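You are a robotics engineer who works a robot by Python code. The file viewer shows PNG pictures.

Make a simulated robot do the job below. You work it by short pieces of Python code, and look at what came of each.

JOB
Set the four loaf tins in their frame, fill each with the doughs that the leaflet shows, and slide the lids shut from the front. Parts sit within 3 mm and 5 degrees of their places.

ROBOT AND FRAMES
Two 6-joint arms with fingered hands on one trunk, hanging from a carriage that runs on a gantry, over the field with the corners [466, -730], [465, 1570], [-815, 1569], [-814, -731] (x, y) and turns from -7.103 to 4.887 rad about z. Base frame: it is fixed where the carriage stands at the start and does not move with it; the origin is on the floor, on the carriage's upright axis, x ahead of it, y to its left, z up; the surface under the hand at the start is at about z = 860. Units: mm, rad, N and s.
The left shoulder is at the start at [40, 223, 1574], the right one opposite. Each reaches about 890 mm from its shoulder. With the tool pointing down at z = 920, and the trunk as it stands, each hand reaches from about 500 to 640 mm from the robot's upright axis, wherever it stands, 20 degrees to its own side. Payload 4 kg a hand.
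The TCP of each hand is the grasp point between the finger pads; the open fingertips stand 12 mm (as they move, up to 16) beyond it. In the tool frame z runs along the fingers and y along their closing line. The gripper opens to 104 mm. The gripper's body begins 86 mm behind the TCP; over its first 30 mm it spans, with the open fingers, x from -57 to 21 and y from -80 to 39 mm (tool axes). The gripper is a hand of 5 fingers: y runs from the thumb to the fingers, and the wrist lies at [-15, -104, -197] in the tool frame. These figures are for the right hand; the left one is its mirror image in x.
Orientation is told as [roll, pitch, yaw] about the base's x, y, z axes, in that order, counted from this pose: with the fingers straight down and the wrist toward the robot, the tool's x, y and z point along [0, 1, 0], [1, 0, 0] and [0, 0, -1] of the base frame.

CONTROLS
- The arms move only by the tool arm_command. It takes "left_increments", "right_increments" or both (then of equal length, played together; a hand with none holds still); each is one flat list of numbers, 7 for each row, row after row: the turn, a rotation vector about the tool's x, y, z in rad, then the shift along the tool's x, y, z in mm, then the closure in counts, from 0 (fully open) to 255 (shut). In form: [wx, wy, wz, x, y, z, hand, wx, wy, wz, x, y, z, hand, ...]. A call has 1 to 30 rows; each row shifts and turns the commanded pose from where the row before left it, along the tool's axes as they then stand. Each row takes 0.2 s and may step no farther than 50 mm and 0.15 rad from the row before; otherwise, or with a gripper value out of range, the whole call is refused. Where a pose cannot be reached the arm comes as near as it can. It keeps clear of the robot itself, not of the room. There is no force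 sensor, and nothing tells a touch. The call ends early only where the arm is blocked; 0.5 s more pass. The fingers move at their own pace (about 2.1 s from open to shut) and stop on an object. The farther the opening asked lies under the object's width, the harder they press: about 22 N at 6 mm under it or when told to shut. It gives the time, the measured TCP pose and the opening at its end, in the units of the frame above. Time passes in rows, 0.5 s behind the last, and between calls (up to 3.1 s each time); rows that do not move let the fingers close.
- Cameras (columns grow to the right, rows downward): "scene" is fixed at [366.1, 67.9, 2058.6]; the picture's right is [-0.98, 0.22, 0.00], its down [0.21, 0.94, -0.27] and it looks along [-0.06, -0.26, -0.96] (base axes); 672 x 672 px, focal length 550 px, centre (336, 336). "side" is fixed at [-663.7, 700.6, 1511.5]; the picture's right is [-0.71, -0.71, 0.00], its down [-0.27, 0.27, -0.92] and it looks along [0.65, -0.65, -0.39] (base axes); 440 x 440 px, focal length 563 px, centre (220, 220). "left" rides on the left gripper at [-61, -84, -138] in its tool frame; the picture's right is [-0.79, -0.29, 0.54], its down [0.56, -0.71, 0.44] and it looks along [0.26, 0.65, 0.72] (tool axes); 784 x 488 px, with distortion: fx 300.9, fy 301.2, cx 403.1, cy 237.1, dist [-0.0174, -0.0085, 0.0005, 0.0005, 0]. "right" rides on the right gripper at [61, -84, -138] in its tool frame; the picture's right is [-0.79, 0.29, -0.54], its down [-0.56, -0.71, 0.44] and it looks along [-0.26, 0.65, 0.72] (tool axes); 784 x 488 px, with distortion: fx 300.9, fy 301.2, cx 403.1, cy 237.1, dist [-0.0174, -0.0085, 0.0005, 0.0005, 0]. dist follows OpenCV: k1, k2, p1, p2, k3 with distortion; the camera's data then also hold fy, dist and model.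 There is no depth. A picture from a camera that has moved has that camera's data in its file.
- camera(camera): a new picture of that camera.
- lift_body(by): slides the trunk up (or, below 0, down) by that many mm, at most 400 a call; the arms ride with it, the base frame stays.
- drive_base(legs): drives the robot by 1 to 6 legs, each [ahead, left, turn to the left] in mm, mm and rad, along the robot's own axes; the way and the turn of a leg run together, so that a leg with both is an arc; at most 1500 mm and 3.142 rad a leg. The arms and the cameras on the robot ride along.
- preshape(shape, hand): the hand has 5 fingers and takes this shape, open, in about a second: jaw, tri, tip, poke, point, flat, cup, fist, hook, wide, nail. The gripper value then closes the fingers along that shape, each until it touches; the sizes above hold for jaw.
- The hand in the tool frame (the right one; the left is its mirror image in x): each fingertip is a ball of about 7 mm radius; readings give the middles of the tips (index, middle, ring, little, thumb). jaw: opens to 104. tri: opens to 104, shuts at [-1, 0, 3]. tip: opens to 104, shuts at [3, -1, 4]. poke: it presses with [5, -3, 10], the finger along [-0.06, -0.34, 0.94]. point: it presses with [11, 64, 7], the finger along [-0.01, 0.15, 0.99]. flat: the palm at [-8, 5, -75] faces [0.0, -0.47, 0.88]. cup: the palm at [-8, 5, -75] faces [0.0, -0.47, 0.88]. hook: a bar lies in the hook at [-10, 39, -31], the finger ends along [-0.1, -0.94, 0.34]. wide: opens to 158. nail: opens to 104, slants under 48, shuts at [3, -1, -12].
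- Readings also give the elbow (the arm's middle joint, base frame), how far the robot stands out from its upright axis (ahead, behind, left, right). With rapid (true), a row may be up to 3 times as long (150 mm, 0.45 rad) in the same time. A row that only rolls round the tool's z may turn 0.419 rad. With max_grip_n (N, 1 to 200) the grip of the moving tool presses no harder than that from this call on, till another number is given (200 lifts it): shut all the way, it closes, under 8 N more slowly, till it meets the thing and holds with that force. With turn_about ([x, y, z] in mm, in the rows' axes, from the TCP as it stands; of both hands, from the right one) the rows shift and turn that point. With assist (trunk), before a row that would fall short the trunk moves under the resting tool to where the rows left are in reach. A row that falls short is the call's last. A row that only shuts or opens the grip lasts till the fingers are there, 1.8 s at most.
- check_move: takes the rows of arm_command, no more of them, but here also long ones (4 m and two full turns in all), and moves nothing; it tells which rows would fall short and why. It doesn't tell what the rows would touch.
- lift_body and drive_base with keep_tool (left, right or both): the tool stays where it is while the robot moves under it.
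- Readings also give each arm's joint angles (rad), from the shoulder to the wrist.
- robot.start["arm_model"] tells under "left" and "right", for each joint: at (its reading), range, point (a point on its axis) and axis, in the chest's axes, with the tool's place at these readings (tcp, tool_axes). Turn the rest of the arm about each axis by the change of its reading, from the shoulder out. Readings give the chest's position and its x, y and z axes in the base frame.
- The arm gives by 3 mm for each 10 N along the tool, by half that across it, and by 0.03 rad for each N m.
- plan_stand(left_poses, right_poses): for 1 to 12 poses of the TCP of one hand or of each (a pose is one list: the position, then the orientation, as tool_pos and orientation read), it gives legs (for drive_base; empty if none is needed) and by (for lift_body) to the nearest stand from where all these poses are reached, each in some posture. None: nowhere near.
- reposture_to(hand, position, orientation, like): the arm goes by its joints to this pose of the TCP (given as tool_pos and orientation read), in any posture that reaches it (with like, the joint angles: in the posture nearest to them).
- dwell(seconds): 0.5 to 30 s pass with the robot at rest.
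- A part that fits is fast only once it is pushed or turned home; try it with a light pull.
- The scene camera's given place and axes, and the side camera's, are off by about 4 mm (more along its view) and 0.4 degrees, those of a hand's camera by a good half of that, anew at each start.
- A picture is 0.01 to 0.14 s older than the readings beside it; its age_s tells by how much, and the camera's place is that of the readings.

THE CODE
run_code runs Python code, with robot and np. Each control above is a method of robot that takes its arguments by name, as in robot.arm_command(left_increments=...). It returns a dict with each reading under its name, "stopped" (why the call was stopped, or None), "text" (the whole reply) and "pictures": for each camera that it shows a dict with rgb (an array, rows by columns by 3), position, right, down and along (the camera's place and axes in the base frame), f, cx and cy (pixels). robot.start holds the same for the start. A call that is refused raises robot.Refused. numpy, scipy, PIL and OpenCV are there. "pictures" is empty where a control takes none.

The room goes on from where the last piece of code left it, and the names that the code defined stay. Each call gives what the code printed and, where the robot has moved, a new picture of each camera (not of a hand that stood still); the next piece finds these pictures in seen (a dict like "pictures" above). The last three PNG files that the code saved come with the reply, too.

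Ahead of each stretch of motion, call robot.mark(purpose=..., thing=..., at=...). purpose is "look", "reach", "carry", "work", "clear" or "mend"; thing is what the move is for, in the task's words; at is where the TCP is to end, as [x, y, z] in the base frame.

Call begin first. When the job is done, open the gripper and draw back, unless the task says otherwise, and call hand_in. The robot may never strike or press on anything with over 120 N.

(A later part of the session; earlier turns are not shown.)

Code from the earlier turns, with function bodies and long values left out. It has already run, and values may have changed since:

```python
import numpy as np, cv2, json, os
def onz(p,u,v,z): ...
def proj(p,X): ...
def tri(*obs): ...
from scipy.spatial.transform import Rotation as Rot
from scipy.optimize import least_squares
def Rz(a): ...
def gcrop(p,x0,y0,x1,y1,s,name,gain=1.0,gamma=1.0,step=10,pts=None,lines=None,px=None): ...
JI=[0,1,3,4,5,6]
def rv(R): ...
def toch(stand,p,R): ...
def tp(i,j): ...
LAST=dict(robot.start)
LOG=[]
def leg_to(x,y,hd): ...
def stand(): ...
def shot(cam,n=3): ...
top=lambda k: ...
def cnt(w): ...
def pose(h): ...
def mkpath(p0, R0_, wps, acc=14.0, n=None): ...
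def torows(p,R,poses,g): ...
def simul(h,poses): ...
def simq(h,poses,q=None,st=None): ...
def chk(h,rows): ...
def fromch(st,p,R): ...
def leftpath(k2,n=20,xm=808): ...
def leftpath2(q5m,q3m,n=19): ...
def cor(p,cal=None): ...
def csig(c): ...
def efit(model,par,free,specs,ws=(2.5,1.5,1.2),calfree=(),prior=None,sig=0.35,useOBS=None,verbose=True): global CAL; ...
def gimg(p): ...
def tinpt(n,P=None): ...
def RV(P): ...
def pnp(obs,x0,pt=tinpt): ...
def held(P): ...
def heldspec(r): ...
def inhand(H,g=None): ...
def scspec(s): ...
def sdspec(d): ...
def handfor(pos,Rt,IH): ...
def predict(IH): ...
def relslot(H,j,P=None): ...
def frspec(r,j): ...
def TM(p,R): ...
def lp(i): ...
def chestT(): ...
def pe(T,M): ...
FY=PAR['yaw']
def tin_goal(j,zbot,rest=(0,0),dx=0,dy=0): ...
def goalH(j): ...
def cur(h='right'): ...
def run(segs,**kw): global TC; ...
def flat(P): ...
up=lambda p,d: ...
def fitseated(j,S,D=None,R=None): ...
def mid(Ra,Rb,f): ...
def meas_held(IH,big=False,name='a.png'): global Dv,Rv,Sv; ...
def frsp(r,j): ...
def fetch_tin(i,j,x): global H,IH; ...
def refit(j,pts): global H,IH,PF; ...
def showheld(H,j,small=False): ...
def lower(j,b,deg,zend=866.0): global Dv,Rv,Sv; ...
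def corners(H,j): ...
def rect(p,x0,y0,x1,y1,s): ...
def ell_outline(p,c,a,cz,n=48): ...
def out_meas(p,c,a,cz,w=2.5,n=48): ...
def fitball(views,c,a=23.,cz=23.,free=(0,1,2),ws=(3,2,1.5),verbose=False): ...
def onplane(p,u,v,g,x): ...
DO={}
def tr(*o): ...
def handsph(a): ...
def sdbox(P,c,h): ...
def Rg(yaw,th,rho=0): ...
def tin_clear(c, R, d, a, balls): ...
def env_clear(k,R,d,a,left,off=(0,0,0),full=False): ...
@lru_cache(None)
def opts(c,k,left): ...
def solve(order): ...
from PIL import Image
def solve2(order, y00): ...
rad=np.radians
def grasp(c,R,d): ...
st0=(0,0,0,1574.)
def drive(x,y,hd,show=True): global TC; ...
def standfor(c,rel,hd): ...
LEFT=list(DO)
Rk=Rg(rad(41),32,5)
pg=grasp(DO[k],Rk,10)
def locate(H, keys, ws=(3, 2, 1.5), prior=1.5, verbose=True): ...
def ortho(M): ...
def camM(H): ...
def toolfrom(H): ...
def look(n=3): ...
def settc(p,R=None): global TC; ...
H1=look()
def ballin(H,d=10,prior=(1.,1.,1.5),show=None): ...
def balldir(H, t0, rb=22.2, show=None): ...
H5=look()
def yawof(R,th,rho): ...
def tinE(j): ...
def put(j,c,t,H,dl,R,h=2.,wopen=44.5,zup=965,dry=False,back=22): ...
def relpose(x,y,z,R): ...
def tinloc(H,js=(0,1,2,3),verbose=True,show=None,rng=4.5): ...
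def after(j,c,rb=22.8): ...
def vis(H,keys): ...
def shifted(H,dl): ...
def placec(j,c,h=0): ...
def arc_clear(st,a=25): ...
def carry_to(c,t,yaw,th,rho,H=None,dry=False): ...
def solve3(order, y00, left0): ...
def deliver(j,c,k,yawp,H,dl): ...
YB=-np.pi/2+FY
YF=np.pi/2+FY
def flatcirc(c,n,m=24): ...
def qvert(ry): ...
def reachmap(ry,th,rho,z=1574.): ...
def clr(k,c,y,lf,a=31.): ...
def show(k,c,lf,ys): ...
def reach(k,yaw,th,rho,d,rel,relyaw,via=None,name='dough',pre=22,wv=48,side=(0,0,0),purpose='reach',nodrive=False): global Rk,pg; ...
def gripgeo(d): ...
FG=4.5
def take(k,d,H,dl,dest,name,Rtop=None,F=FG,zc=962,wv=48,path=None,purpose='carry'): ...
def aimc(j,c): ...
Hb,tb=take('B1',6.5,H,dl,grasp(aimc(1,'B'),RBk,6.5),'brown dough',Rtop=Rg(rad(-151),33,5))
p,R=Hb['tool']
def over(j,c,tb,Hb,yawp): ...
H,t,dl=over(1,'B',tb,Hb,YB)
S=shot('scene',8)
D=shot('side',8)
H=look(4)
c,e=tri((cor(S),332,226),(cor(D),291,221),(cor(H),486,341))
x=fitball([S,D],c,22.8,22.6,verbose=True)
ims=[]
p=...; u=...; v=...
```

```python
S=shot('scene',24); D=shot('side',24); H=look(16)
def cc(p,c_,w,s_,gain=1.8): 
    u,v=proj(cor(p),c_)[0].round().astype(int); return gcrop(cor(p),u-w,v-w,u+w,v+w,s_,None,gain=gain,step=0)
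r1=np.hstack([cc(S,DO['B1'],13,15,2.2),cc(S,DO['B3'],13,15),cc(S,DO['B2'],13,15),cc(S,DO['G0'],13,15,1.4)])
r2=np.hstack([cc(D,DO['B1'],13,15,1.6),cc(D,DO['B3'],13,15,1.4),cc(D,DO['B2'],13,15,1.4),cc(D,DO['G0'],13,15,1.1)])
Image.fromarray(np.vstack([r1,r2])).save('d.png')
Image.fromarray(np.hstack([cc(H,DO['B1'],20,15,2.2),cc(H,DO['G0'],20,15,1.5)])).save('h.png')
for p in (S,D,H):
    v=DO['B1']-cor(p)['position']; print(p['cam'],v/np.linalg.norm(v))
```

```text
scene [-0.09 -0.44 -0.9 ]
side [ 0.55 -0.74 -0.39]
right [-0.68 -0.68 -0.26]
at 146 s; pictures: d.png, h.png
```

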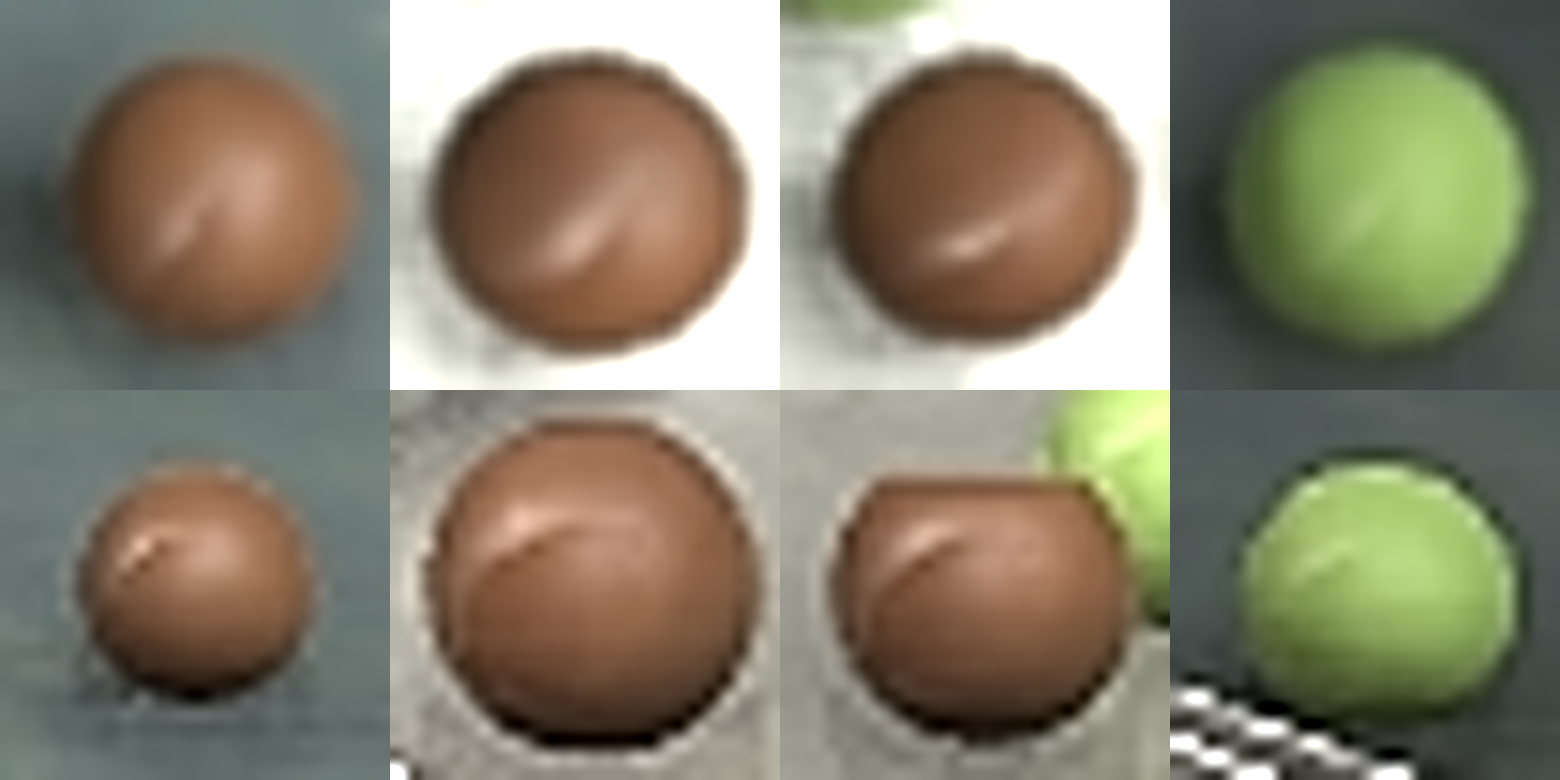

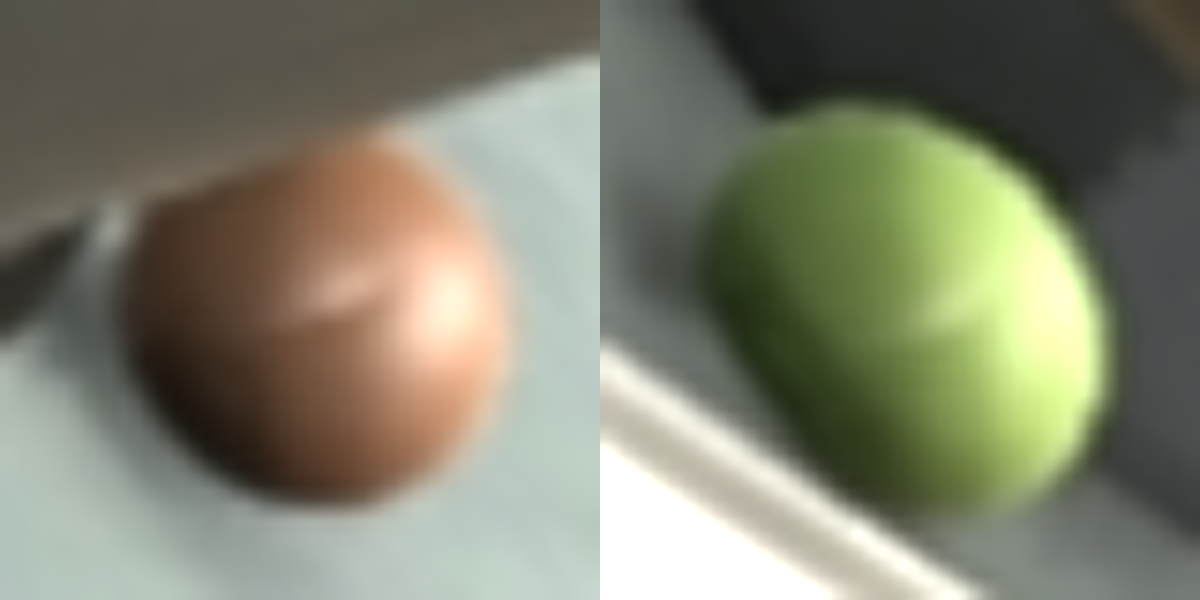

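```python
TP,DP,RP=22,2.5,6      # pick lean, depth, roll for the end doughs
TL=34
for rho in (5,6,7):
  for h in (6,7,8): print(rho,h,tin_clear([0,-52,-36.5+h],Rg(rad(-90),TL,rho),DP,29.2,[55.5]))
for rho in (0,3):
  for h in (4,5,6): print('M',rho,h,tin_clear([0,0,-36.5+h],Rg(rad(-90),0,rho),5.5,28.4,[]))
def floorc(th,rho,d,a):
    S_,nm=handsph(a); z=((S_[:,:3]-gripgeo(d)[1])@Rg(0,th,rho).T)[:,2]-S_[:,3]; return round(z.min(),1),nm[z.argmin()]
print(floorc(22,6,2.5,30.5),floorc(28,0,3,30.5),floorc(-24,0,3,29.5),floorc(-24,0,3,25))
q0=np.array(LAST['right_joint angles'])[JI]; s=stand(); pr,Rr_=toch((s[0],s[1],s[2],0),*cur())
for ry in (-94,-85,-78):
  for rel in ((205,-480),(250,-500),(150,-500)):
    P=mkpath(pr,Rr_,[(grasp([*rel,z],Rg(rad(ry),th,0),3),Rg(rad(ry),th,0),50,0) for z,th in ((882,28),(890,0),(882,-24),(900,0),(878,22))]); o=simq('right',P,q0,st0); print(ry,rel,np.round(o[:4],2))
# shelf
D_=cor(D); print([tri((D_,*a),(cor(H),*b)) for a,b in [((247,37),(706,113))]])
```

```text
5 6 {'side': (0.8, 'ring1.0'), 'end': (3.1, 'mid0.0'), 'floor': (3.9, 'th0.0'), 'ball': (19.5, 'th2.0')}
5 7 {'side': (1.8, 'ring1.0'), 'end': (3.1, 'mid0.0'), 'floor': (4.9, 'th0.0'), 'ball': (20.1, 'th2.0')}
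5 8 {'side': (2.7, 'ring1.0'), 'end': (3.1, 'mid0.0'), 'floor': (5.9, 'th0.0'), 'ball': (20.7, 'th2.0')}
6 6 {'side': (1.4, 'ring1.0'), 'end': (3.1, 'mid0.0'), 'floor': (3.9, 'th0.0'), 'ball': (19.5, 'th2.0')}
6 7 {'side': (2.4, 'ring1.0'), 'end': (3.1, 'mid0.0'), 'floor': (4.9, 'th0.0'), 'ball': (20.1, 'th2.0')}
6 8 {'side': (3.3, 'ring1.0'), 'end': (3.1, 'mid0.0'), 'floor': (5.9, 'th0.0'), 'ball': (20.7, 'th2.0')}
7 6 {'side': (2.1, 'ring1.0'), 'end': (3.1, 'mid0.0'), 'floor': (3.9, 'th0.0'), 'ball': (19.4, 'th2.0')}
7 7 {'side': (3.0, 'ring1.0'), 'end': (3.1, 'mid0.0'), 'floor': (4.9, 'th0.0'), 'ball': (20.1, 'th2.0')}
7 8 {'side': (3.5, 'idx1.0'), 'end': (3.1, 'mid0.0'), 'floor': (5.9, 'th0.0'), 'ball': (20.7, 'th2.0')}
M 0 4 {'side': (1.5, 'ring2.0'), 'end': (32.0, 'mid2.0'), 'floor': (21.7, 'mid0.0')}
M 0 5 {'side': (2.5, 'ring2.0'), 'end': (32.3, 'mid2.0'), 'floor': (22.7, 'mid0.0')}
M 0 6 {'side': (3.5, 'ring2.0'), 'end': (32.6, 'mid2.0'), 'floor': (23.7, 'mid0.0')}
M 3 4 {'side': (2.9, 'ring2.0'), 'end': (32.1, 'mid2.0'), 'floor': (21.4, 'idx0.0')}
M 3 5 {'side': (3.9, 'ring2.0'), 'end': (32.4, 'mid2.0'), 'floor': (22.4, 'idx0.0')}
M 3 6 {'side': (4.1, 'idx1.5'), 'end': (32.7, 'mid2.0'), 'floor': (23.4, 'idx0.0')}
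(np.float64(-16.3), 'th0.0') (np.float64(-18.9), 'th0.0') (np.float64(-16.2), 'mid0.0') (np.float64(-14.4), 'mid0.0')
-94 (205, -480) [ 0.05  0.48 94.39  0.25]
-94 (250, -500) [ 0.04  0.49 89.04  0.24]
-94 (150, -500) [  0.04   0.49 100.02   0.25]
-85 (205, -480) [ 0.05  0.48 93.72  0.26]
-85 (250, -500) [ 0.05  0.49 88.79  0.25]
-85 (150, -500) [ 0.05  0.49 93.97  0.26]
-78 (205, -480) [ 0.05  0.48 89.75  0.27]
-78 (250, -500) [ 0.04  0.49 85.26  0.27]
-78 (150, -500) [ 0.04  0.49 87.94  0.28]
[(array([ 348.89, -447.52, 1350.01]), [37.7, 37.7])]
at 146 s; pictures: none, as the robot has not moved
```

```python
def reach(k,yaw,th,rho,d,rel,relyaw,via=None,name='dough',pre=24,wv=47,side=(0,0,0),purpose='reach',nodrive=False):
    global Rk,pg
    Rk=Rg(rad(yaw),th,rho); pg=grasp(DO[k],Rk,d)
    cl=[round(env_clear(k,Rk,d,30.6,LEFT,off=-s*Rk[:,2]+np.array(side)*max(0,s-pre)/48)[0],1) for s in (0,10,20,40,70)]; print('clear',cl); assert min(cl)>4
    robot.mark(purpose=purpose,thing=name,at=pg.tolist())
    if not nodrive:
        st=standfor(DO[k],rel,rad(yaw-relyaw)); ac=arc_clear(st); print('leaflet',round(ac)); assert ac>15
        drive(*st)
    H=look(1); settc(.5*(H['tool'][0]+pose('right')[0]))
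    w=[(*relpose(*v),45,90) for v in (via or [])]
    w+=[(pg-(pre+42)*Rk[:,2]+side,Rk,45,25),(pg-pre*Rk[:,2],Rk,25,0)]
    worst=(1e9,)
    for p,R in mkpath(*cur(),w):
        v=env_clear(k,R,d,30.6,LEFT,off=p-grasp(DO[k],R,d)); worst=min(worst,v)
    print('path',worst); assert worst[0]>4
    run([(w,cnt(wv))]); print(LAST['right_fingertips'])
    return aimlook(k)
def aimlook(k):
    H=look(); V=[q for q in vis(H,LEFT) if q==k or q not in ODD]; dl=locate(H,V)
    gcrop(cor(H),200,150,600,450,2,'h.png',pts=np.vstack([ell_outline(H,DO[q]-dl,22.8,22.6,24)[0] for q in V]),step=20)
    return H,dl
ODD={'B1','B2'}
H,dl=reach('B1',-80,27,0,3,(205,-480),-85,name='brown dough',purpose='mend')
gcrop(cor(H),310,250,430,370,8,'h2.png',gain=2,pts=ell_outline(H,DO['B1']-dl,22.8,22.8,36)[0])
```

```text
clear [46.6, 48.3, 50.0, 54.2, 66.0]
leaflet 20
t 149.2 stop None stand [   0.3   -45.1     0.09 1573.5 ] aim [ -2.36 -44.72   0.09] meas-cmd [-1.04  4.52  0.41] [ 0.9  -5.78 -1.01]
path (50.76220884950539, 'rim', 'th1.25')
rows 5 err 0.0 margin 0.46 smin 102 dq 0.11 [-0.38  0.09  1.12 -1.22 -1.15  2.32]
t 150.7 stop None | right [242.3, -491.6, 909.2] [0.008, -0.472, -1.4] w 45.6 | base [2.8, -44.5, 0.094]
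  off target [ 0.33 -0.98  0.79] [ 0.47 -7.15 -0.1 ]
[[8.4, 29.9, 5.0], [-9.6, 29.6, 3.7], [-26.4, -6.1, -55.3], [-42.2, -10.4, -62.4], [-0.1, -30.7, 3.2]]
delta [2.61 1.66 2.57] n 42 med 0.62
at 151 s; pictures: scene, right, left, side, h.png, h2.png
```

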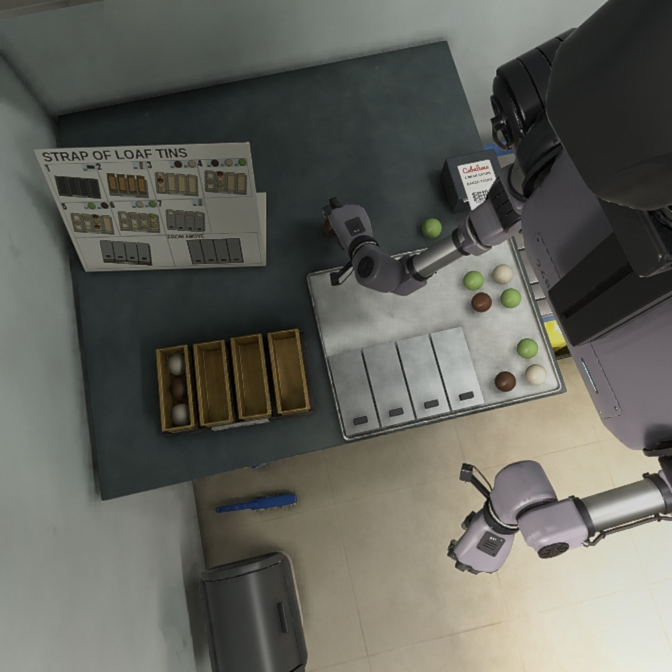

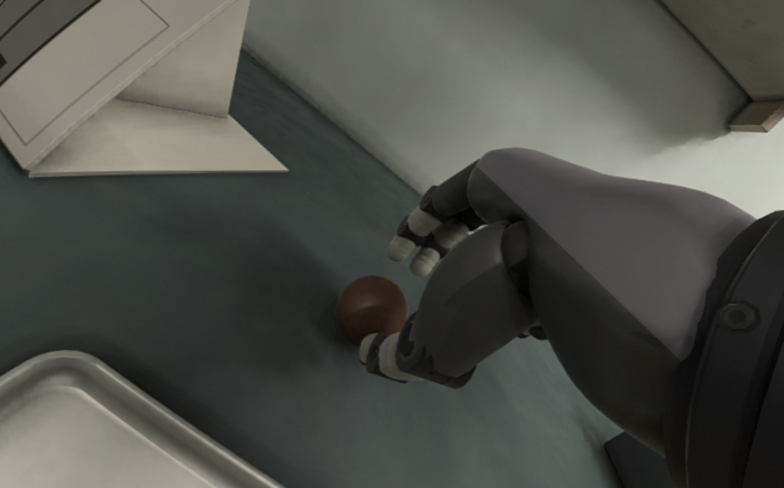

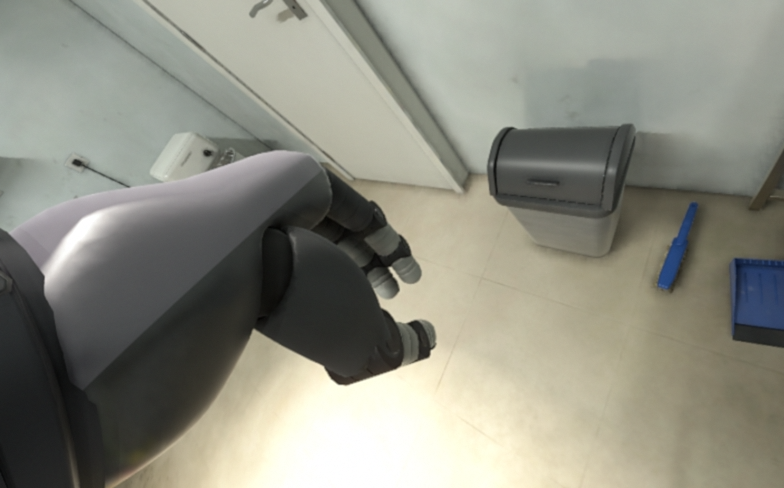

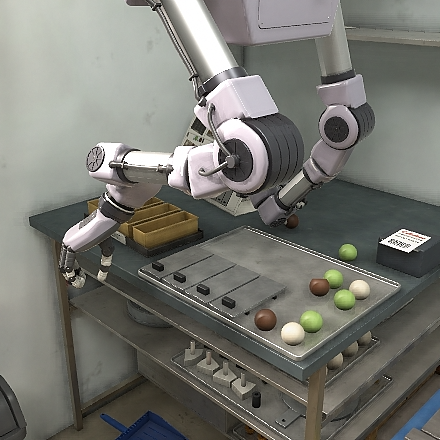

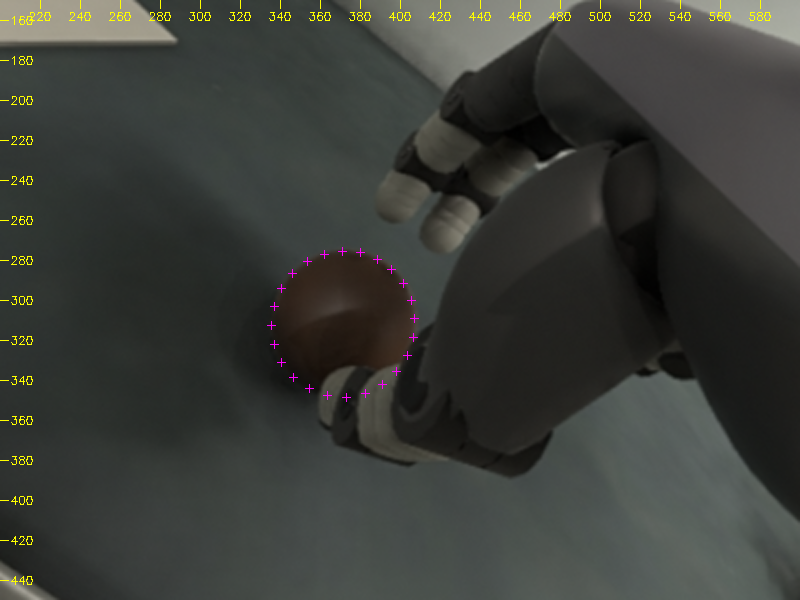

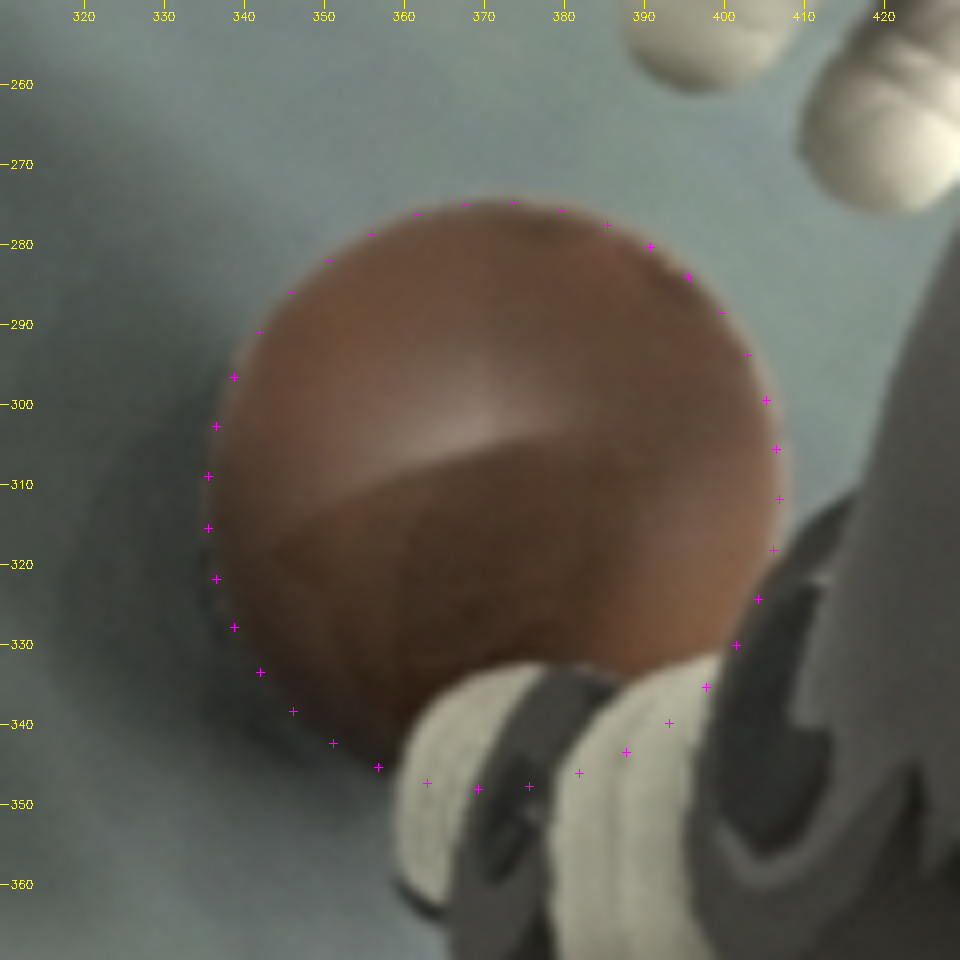

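```python
def locate(H,keys,ws=(3,2,1.5),prior=1.3,verbose=True):
    y=np.r_[0,0,0,[22.7]*len(keys)]
    for w in ws:
        M=[(n,k,*out_meas(H,DO[k]-y[:3],y[3+n],y[3+n]-.1,2*w)) for n,k in enumerate(keys)]
        def f(y):
            r=np.concatenate([((ell_outline(H,DO[k]-y[:3],y[3+n],y[3+n]-.1)[1]-uv)*nn).sum(1)[i]/.8 for n,k,i,uv,nn in M])
            return np.r_[np.sign(r)*np.sqrt(np.log1p(r*r))*.5,y[:3]/prior,(y[3:]-22.7)/.25]
        s=least_squares(f,y); y=s.x
    if verbose: print('delta',y[:3],'r',y[3:],'reading-picture',pose('right')[0]-H['tool'][0])
    return y[:3]
dl=locate(H,['B1'])
def sync(H,dl): settc(H['tool'][0]+dl,H['tool'][1]@Rot.from_rotvec(.5*rv(H['tool'][1].T@cur()[1])).as_matrix())
sync(H,dl); c=DO['B1']; g=cnt(47)
run([([(pg,Rk,14,0)],g),(1,g),(1,255)],max_grip_n=FG); print(LAST['right_fingertips'])
Ha=look(2); ta=balldir(Ha,gripgeo(3)[1])
G=lambda z,th:(grasp([c[0],c[1],z],Rg(rad(-80),th,0),3),Rg(rad(-80),th,0))
run([([(*G(887,24),15,3),(*G(887,0),40,3),(*G(886,-24),40,2),(*G(882,-24),8,0)],255)],max_grip_n=FG); print(LAST['right_fingertips'])
Hb=look(2); tb=balldir(Hb,gripgeo(3)[1]); D=shot('side',8)
Image.fromarray(np.hstack([gcrop(cor(h_),320,230,450,360,5,None,gain=1.8) for h_ in (Ha,Hb)])).save('h.png')
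u,v=proj(cor(D),c)[0].astype(int); gcrop(cor(D),u-25,v-30,u+25,v+16,14,'d.png',gain=1.5,pts=ell_outline(D,[c[0],c[1],882],22.8,22.8,24)[0])
```

```text
delta [ 2.09 -0.78  1.06] r [22.6] reading-picture [ 1.41 -0.64  1.14]
rows 5 err 0.0 margin 0.50 smin 93 dq 0.06 [-0.33  0.11  0.98 -1.25 -1.11  2.4 ]
t 152.7 stop None | right [243.1, -502.1, 886.5] [0.006, -0.474, -1.4] w 37.6 | base [2.8, -44.5, 0.094]
  off target [-0.76 -0.75 -0.52] [-1.8  -5.74 -1.01]
[[8.3, 26.6, 3.9], [-10.3, 25.4, 4.1], [-25.9, -6.9, -58.9], [-41.8, -9.8, -64.6], [-0.4, -27.8, 3.6]]
ball in tool [-1.04  0.57  6.49] r 22.13 n 46 med 0.49
rows 11 err 0.0 margin 0.52 smin 96 dq 0.19 [-0.45  0.46  1.45  0.23 -1.    1.57]
t 155.3 stop None | right [244.0, -507.0, 888.2] [0.007, 0.417, -1.39] w 36.8 | base [2.8, -44.5, 0.094]
  off target [-0.83 -0.16 -0.03] [-0.72 -6.63  3.42]
[[8.3, 26.6, 3.9], [-10.1, 25.5, 3.3], [-27.2, -5.8, -62.7], [-42.1, -9.1, -67.7], [0.5, -24.5, 3.8]]
ball in tool [0.19 1.76 6.32] r 20.91 n 49 med 1.3
at 155 s; pictures: scene, right, side, h.png, d.png
```

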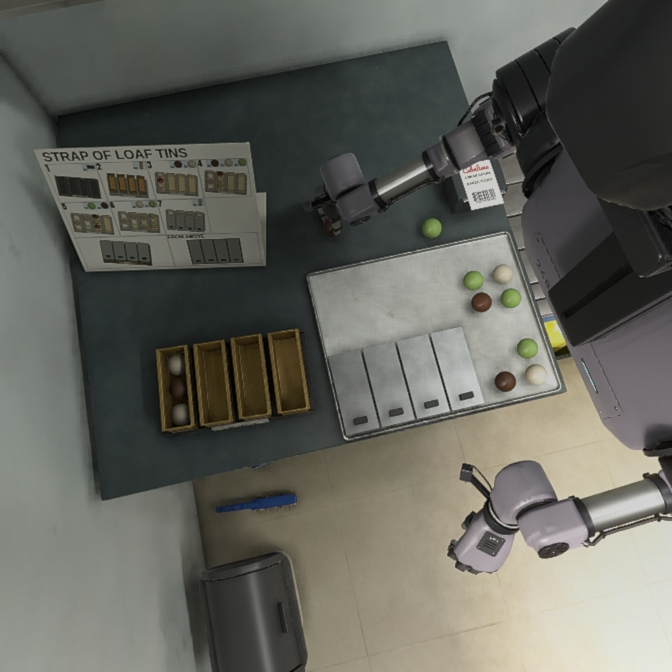

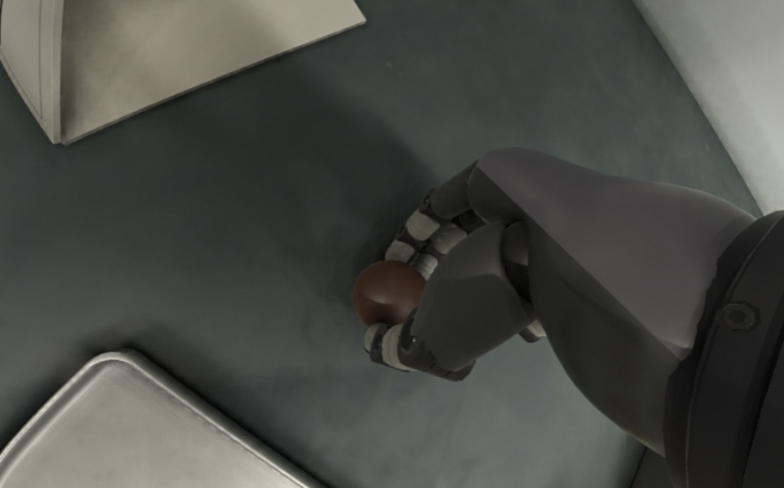

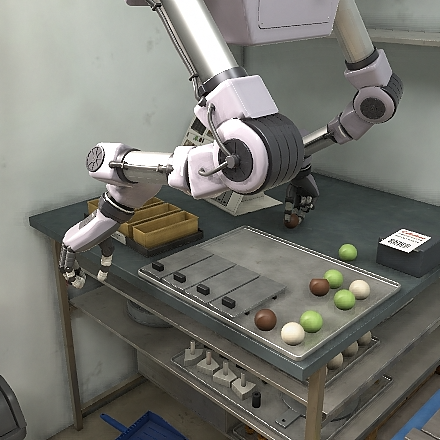

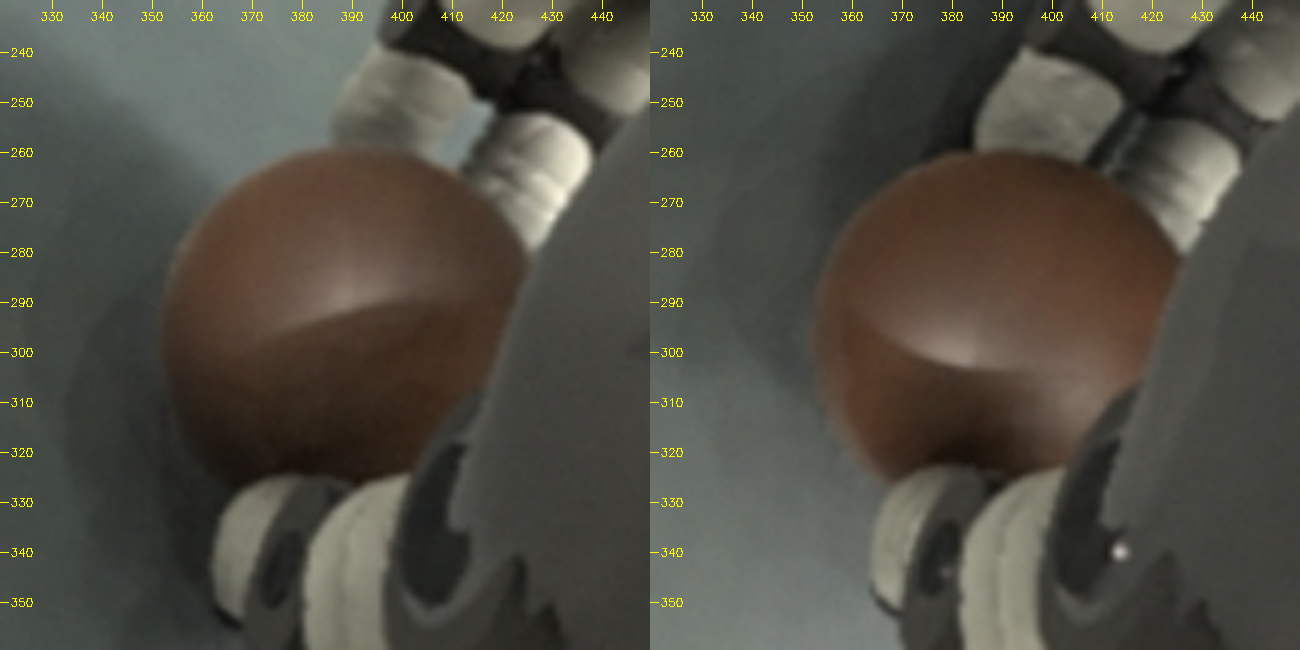

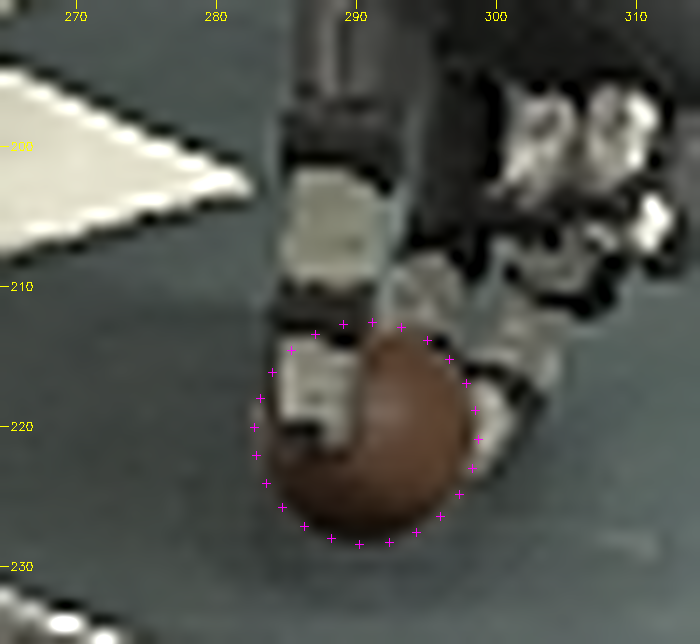

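```python
Rm=Rg(rad(-80),-24,0); Rk=Rg(rad(-88),TP,RP); c1=np.array([c[0],c[1]-3,878.6]); pg=grasp(c1,Rk,DP)
R0_=Rg(rad(-84),0,3)
robot.mark(purpose='mend',thing='brown dough',at=(pg-24*Rk[:,2]).tolist())
run([(1,g),([(cur()[0]-22*Rm[:,2],Rm,16,8),(grasp(c1,R0_,3)-28*R0_[:,2],R0_,42,10),(pg-24*Rk[:,2],Rk,42,0)],g)],max_grip_n=FG)
H=look(6); D=shot('side',12); S=shot('scene',8)
x=fitball([shifted(H,np.array([1.5,-.8,.5])),D],c1,22.7,22.6,verbose=True)
u,v=proj(cor(D),c1)[0].astype(int); a=gcrop(cor(D),u-16,v-18,u+16,v+14,20,None,gain=1.5,pts=ell_outline(D,x[:3],22.8,22.8,24)[0])
b=gcrop(cor(H),325,260,432,367,6,None,gain=2,pts=ell_outline(shifted(H,np.array([1.5,-.8,.5])),x[:3],22.8,22.8,36)[0])[:640]
Image.fromarray(np.hstack([a,b])).save('d.png')
```

```text
rows 11 err 0.0 margin 0.50 smin 110 dq 0.20 [-0.3   0.1   1.13 -0.99 -1.27  2.13]
t 158.7 stop None | right [245.9, -496.4, 904.2] [-0.106, -0.379, -1.491] w 47.1 | base [2.8, -44.5, 0.094]
  off target [-1.06 -0.4  -1.71] [ 3.25 -6.15  5.24]
[ 246.64 -499.29  881.24   22.7    22.6 ] n 74 med 0.61
at 159 s; pictures: scene, right, side, d.png
```

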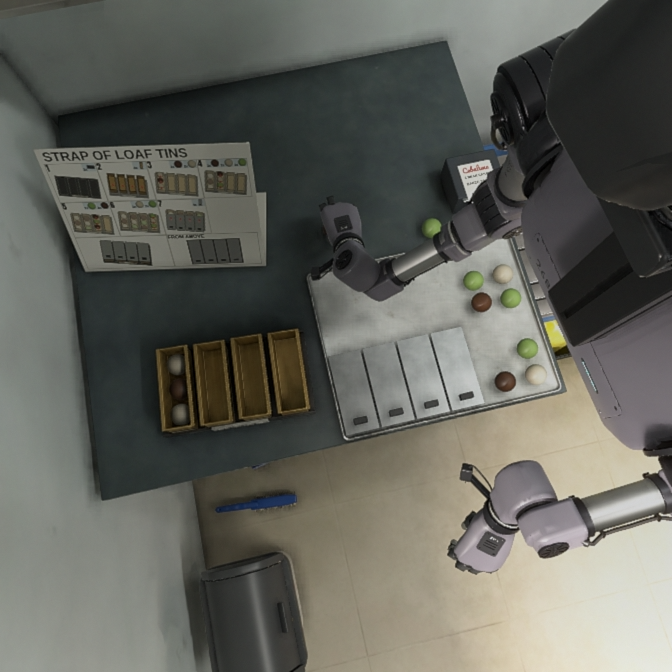

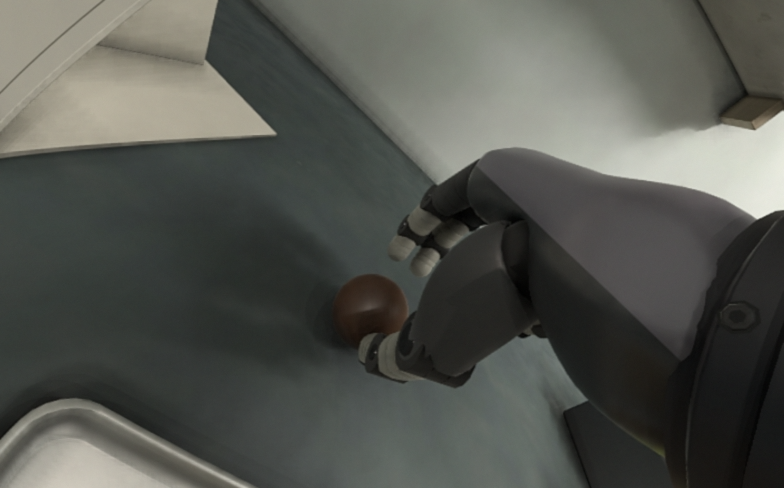

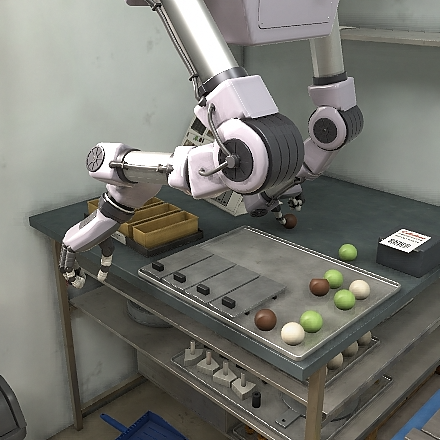

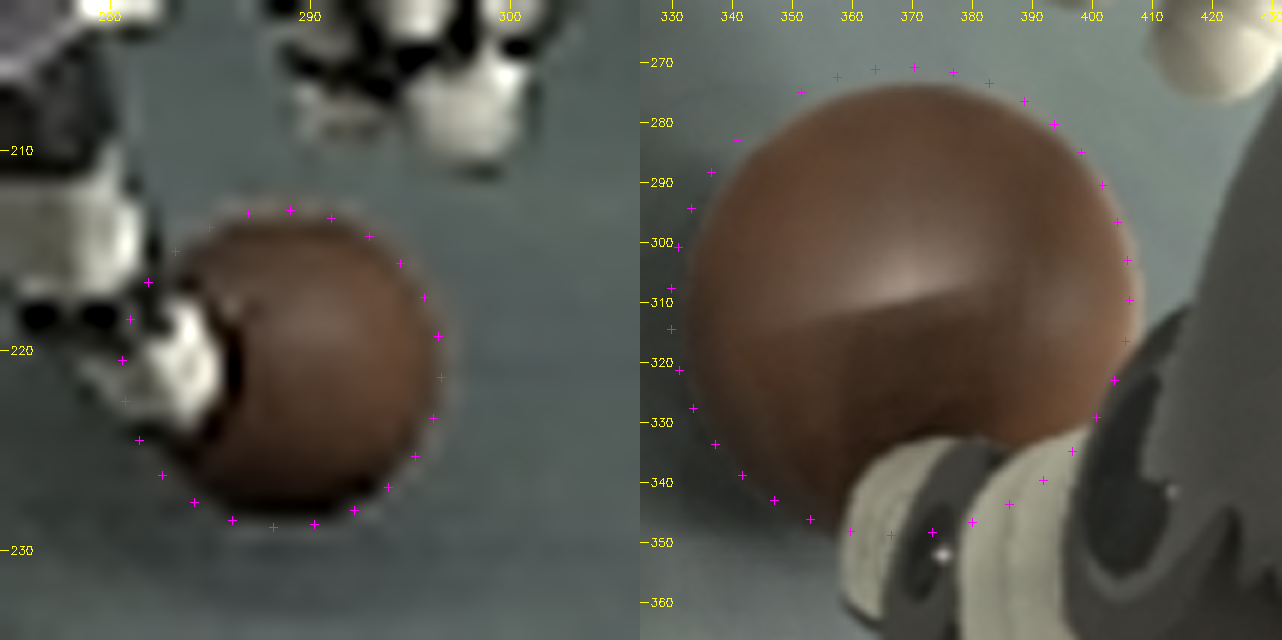

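```python
xh=fitball([H],c1+[3,5,0],22.7,22.6,verbose=True)
xd=fitball([D],x[:3],22.5,22.4,free=(0,2),verbose=True)
uh=proj(cor(H),xh[:3])[0]; ud=proj(cor(D),xd[:3])[0]
print('reading-picture',pose('right')[0]-H['tool'][0],'cmd-picture',cur()[0]-H['tool'][0])
for dd in ([0,0,0],[1.5,-.8,.5],cur()[0]-H['tool'][0]): print(tri((cor(shifted(H,np.array(dd))),*uh),(cor(D),*ud)))
# compare the side outline with an upright dough
ims=[]
for c_ in (xd[:3],DO['G0']):
    u,v=proj(cor(D),c_)[0].round().astype(int); ims.append(gcrop(cor(D),u-13,v-13,u+13,v+13,24,None,gain=1.6,pts=ell_outline(D,c_,22.8,22.8,24)[0]))
Image.fromarray(np.hstack(ims)).save('d.png')
```

```text
[ 243.25 -503.71  877.46   22.7    22.6 ] n 31 med 0.41
[ 246.28 -499.29  881.57   22.5    22.4 ] n 40 med 0.65
reading-picture [ 0.33 -1.42 -0.13] cmd-picture [ 1.39 -1.02  1.58]
(array([ 245.65, -498.38,  881.95]), [0.1, 0.1])
(array([ 246.74, -500.06,  881.37]), [0.2, 0.2])
(array([ 246.59, -500.28,  881.81]), [0.7, 0.7])
at 159 s; pictures: d.png
```

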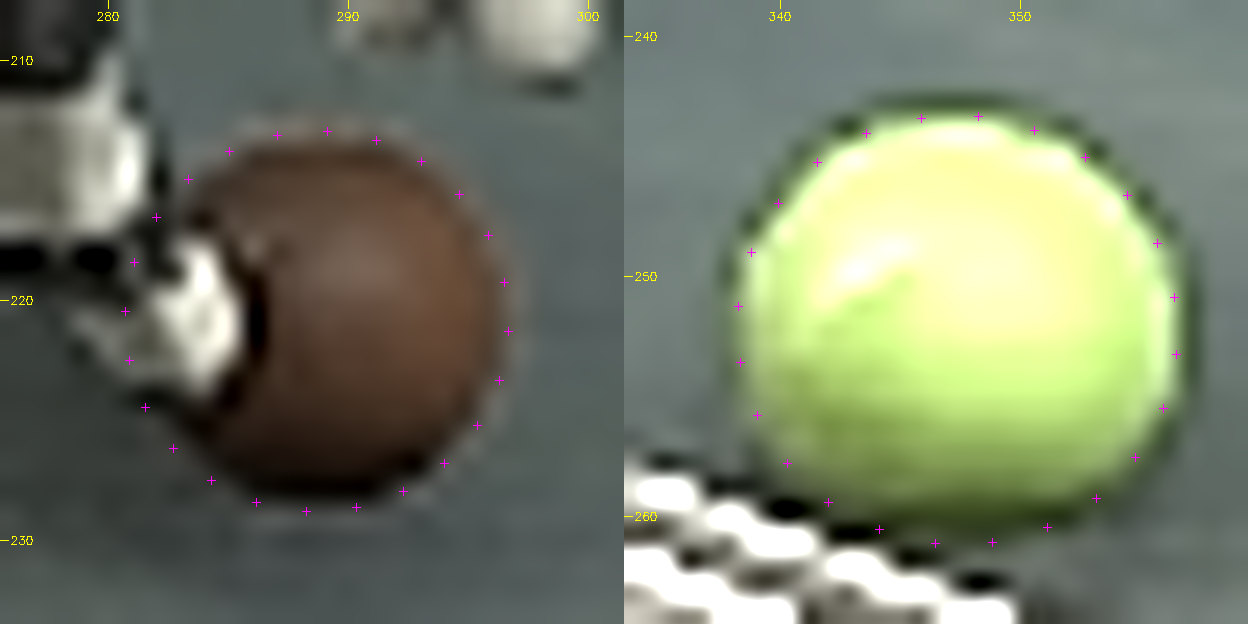

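```python
dl=np.array([1.4,-1.,.8]); DO['B1']=onz(cor(H),*uh,878.0)+dl; print(DO['B1']); ODD={'B2'}
def aimc(j,c):
    return placec(j,c,4.5) if c=='M' else placec(j,c,7)+Rz(FY)@[0,3.5 if c=='B' else -3.5,0]
GP={'M':(0,3,5.5),'B':(TP,RP,DP),'F':(TP,RP,DP)}
RBk=Rg(YB,TL,RP); RF=Rg(YF,TL,RP)
Hb,tb=take('B1',DP,H,dl,grasp(aimc(1,'B'),RBk,DP),'brown dough',wv=47,zc=960)
D=shot('side',12); cB=Hb['tool'][0]+dl+Hb['tool'][1]@tb
u,v=proj(cor(D),cB)[0].astype(int); gcrop(cor(D),u-20,v-22,u+20,v+14,18,'d.png',gain=1.5,pts=ell_outline(D,cB,22.8,22.8,24)[0])
```

```text
[ 244.95 -504.05  878.8 ]
rows 5 err 0.0 margin 0.50 smin 99 dq 0.06 [-0.25  0.1   1.   -1.01 -1.21  2.2 ]
t 160.9 stop None | right [244.8, -501.7, 884.9] [-0.108, -0.384, -1.497] w 38.4 | base [2.8, -44.5, 0.094]
  off target [-1.39 -0.6   0.92] [-1.89 -4.68 -1.5 ]
[[7.9, 26.6, 4.2], [-9.8, 25.3, 2.9], [-25.4, -7.2, -60.1], [-41.9, -8.8, -66.4], [-0.2, -26.8, 3.1]]
ball in tool [-0.52  2.26  5.21] r 22.25 n 38 med 0.62
rows 5 err 0.0 margin 0.50 smin 103 dq 0.14 [-0.4   0.12  1.43 -0.92 -1.38  1.96]
t 162.4 stop None | right [245.0, -501.2, 966.8] [-0.108, -0.384, -1.497] w 36.3 | base [2.8, -44.5, 0.094]
  off target [-1.19 -0.1   1.62] [-1.89 -4.68 -1.5 ]
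[[7.8, 25.7, 4.7], [-9.8, 23.9, 4.0], [-26.8, -6.0, -62.8], [-42.1, -7.7, -67.8], [0.3, -26.1, 2.8]]
ball in tool [0.23 2.33 5.49] r 21.81 n 53 med 0.25
at 162 s; pictures: scene, right, side, h.png, d.png
```

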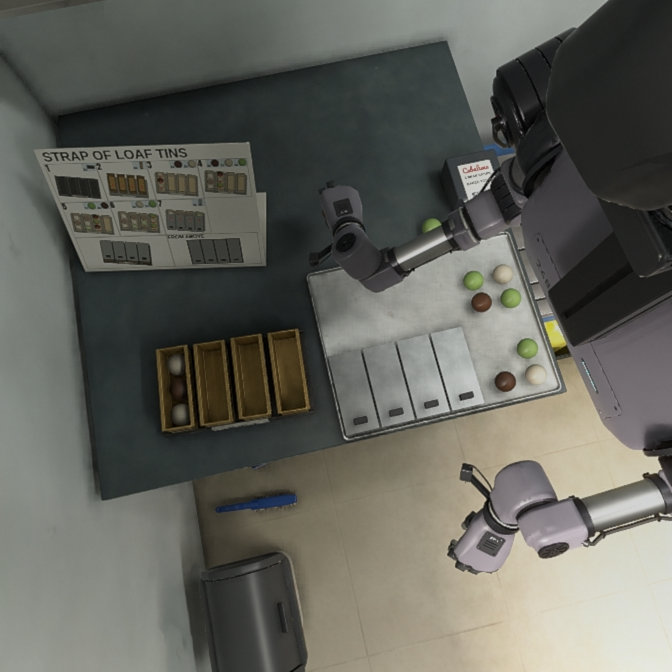

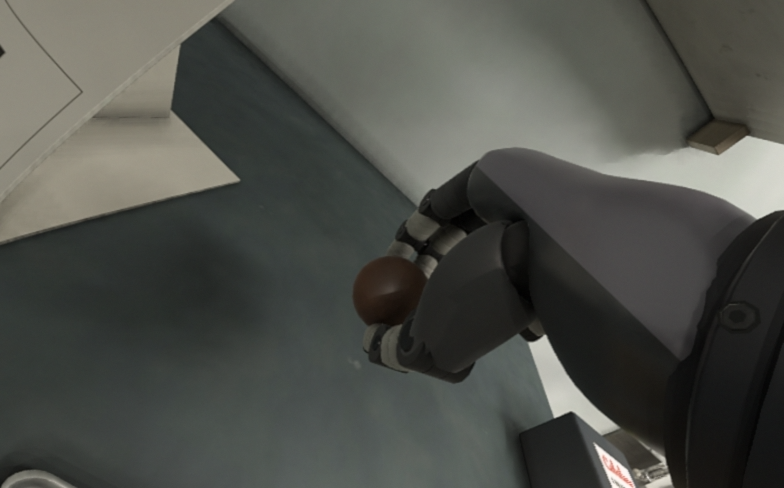

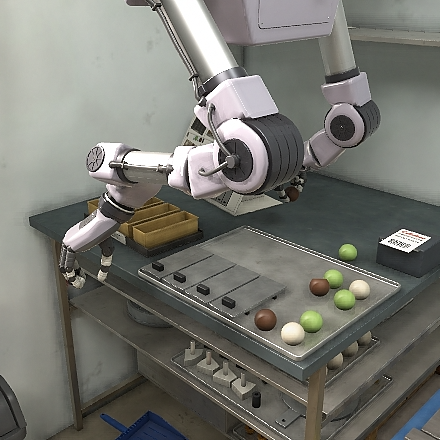

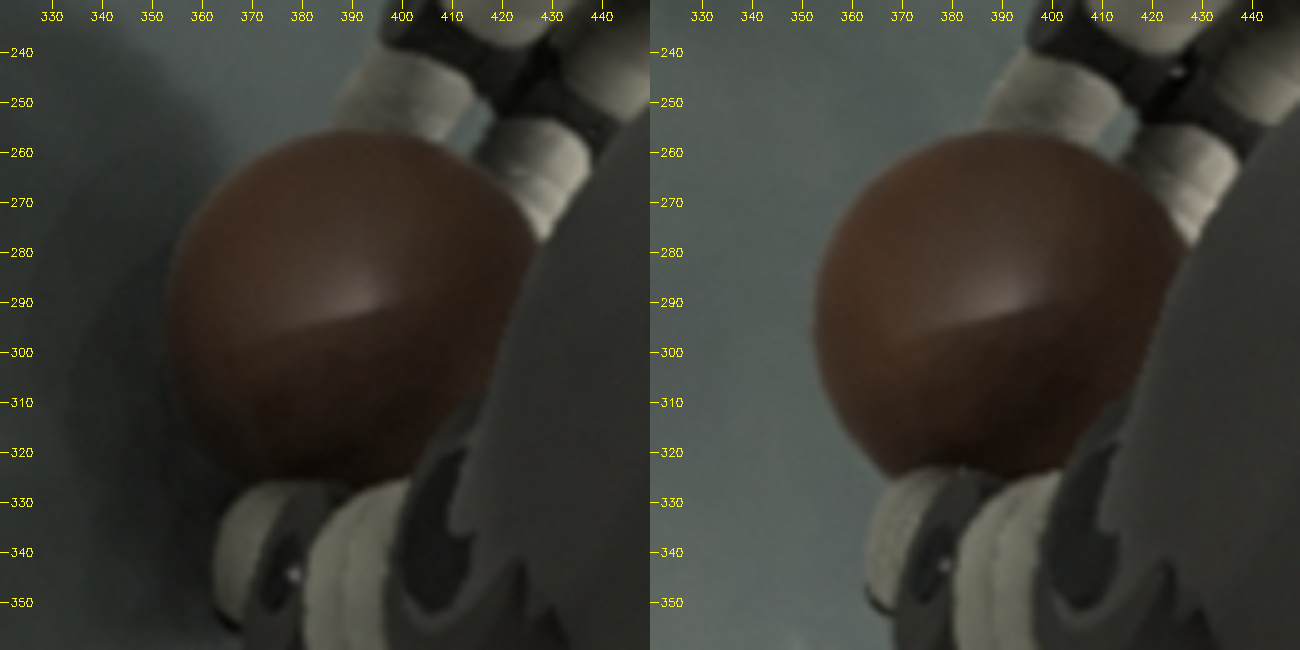

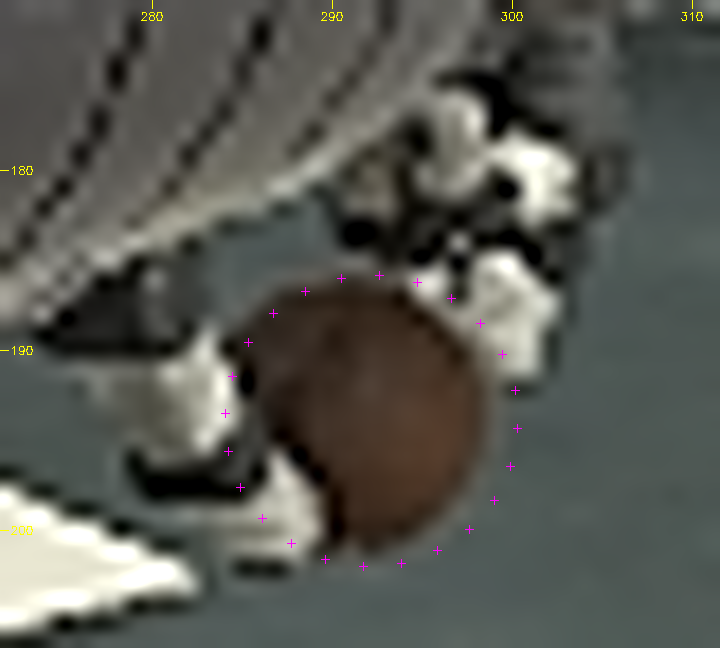

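```python
S=shot('scene',8); p,R=Hb['tool']
print('reading-picture',pose('right')[0]-p,'cmd-picture',cur()[0]-p)
ray_=(tb-[61,-84,-138]); ray_/=np.linalg.norm(ray_)
ims=[]
u,v=proj(cor(D),cB)[0].astype(int)
for s_ in (0,-4.5):
    c_=p+dl+R@(tb+s_*ray_); print(tb+s_*ray_)
    ims.append(gcrop(cor(D),u-18,v-18,u+16,v+14,22,None,gain=1.5,pts=np.vstack([ell_outline(D,c_,22.3,22.3,24)[0]]+[ell_outline(D,t_+dl,7,7,10)[0] for t_ in Hb['tips'][[0,1,4]]])))
Image.fromarray(np.hstack(ims)).save('d.png')
gcrop(cor(Hb),330,225,450,365,8,'h.png',gain=2,pts=np.vstack([ell_outline(Hb,p+R@tb,21.8,21.8,36)[0]]+[ell_outline(Hb,t_,7,7,12)[0] for t_ in Hb['tips'][[0,1,4]]]))
```

```text
reading-picture [1.26 0.33 0.9 ] cmd-picture [ 2.45  0.43 -0.72]
[0.23 2.33 5.49]
[1.77 0.15 1.87]
at 162 s; pictures: d.png, h.png
```

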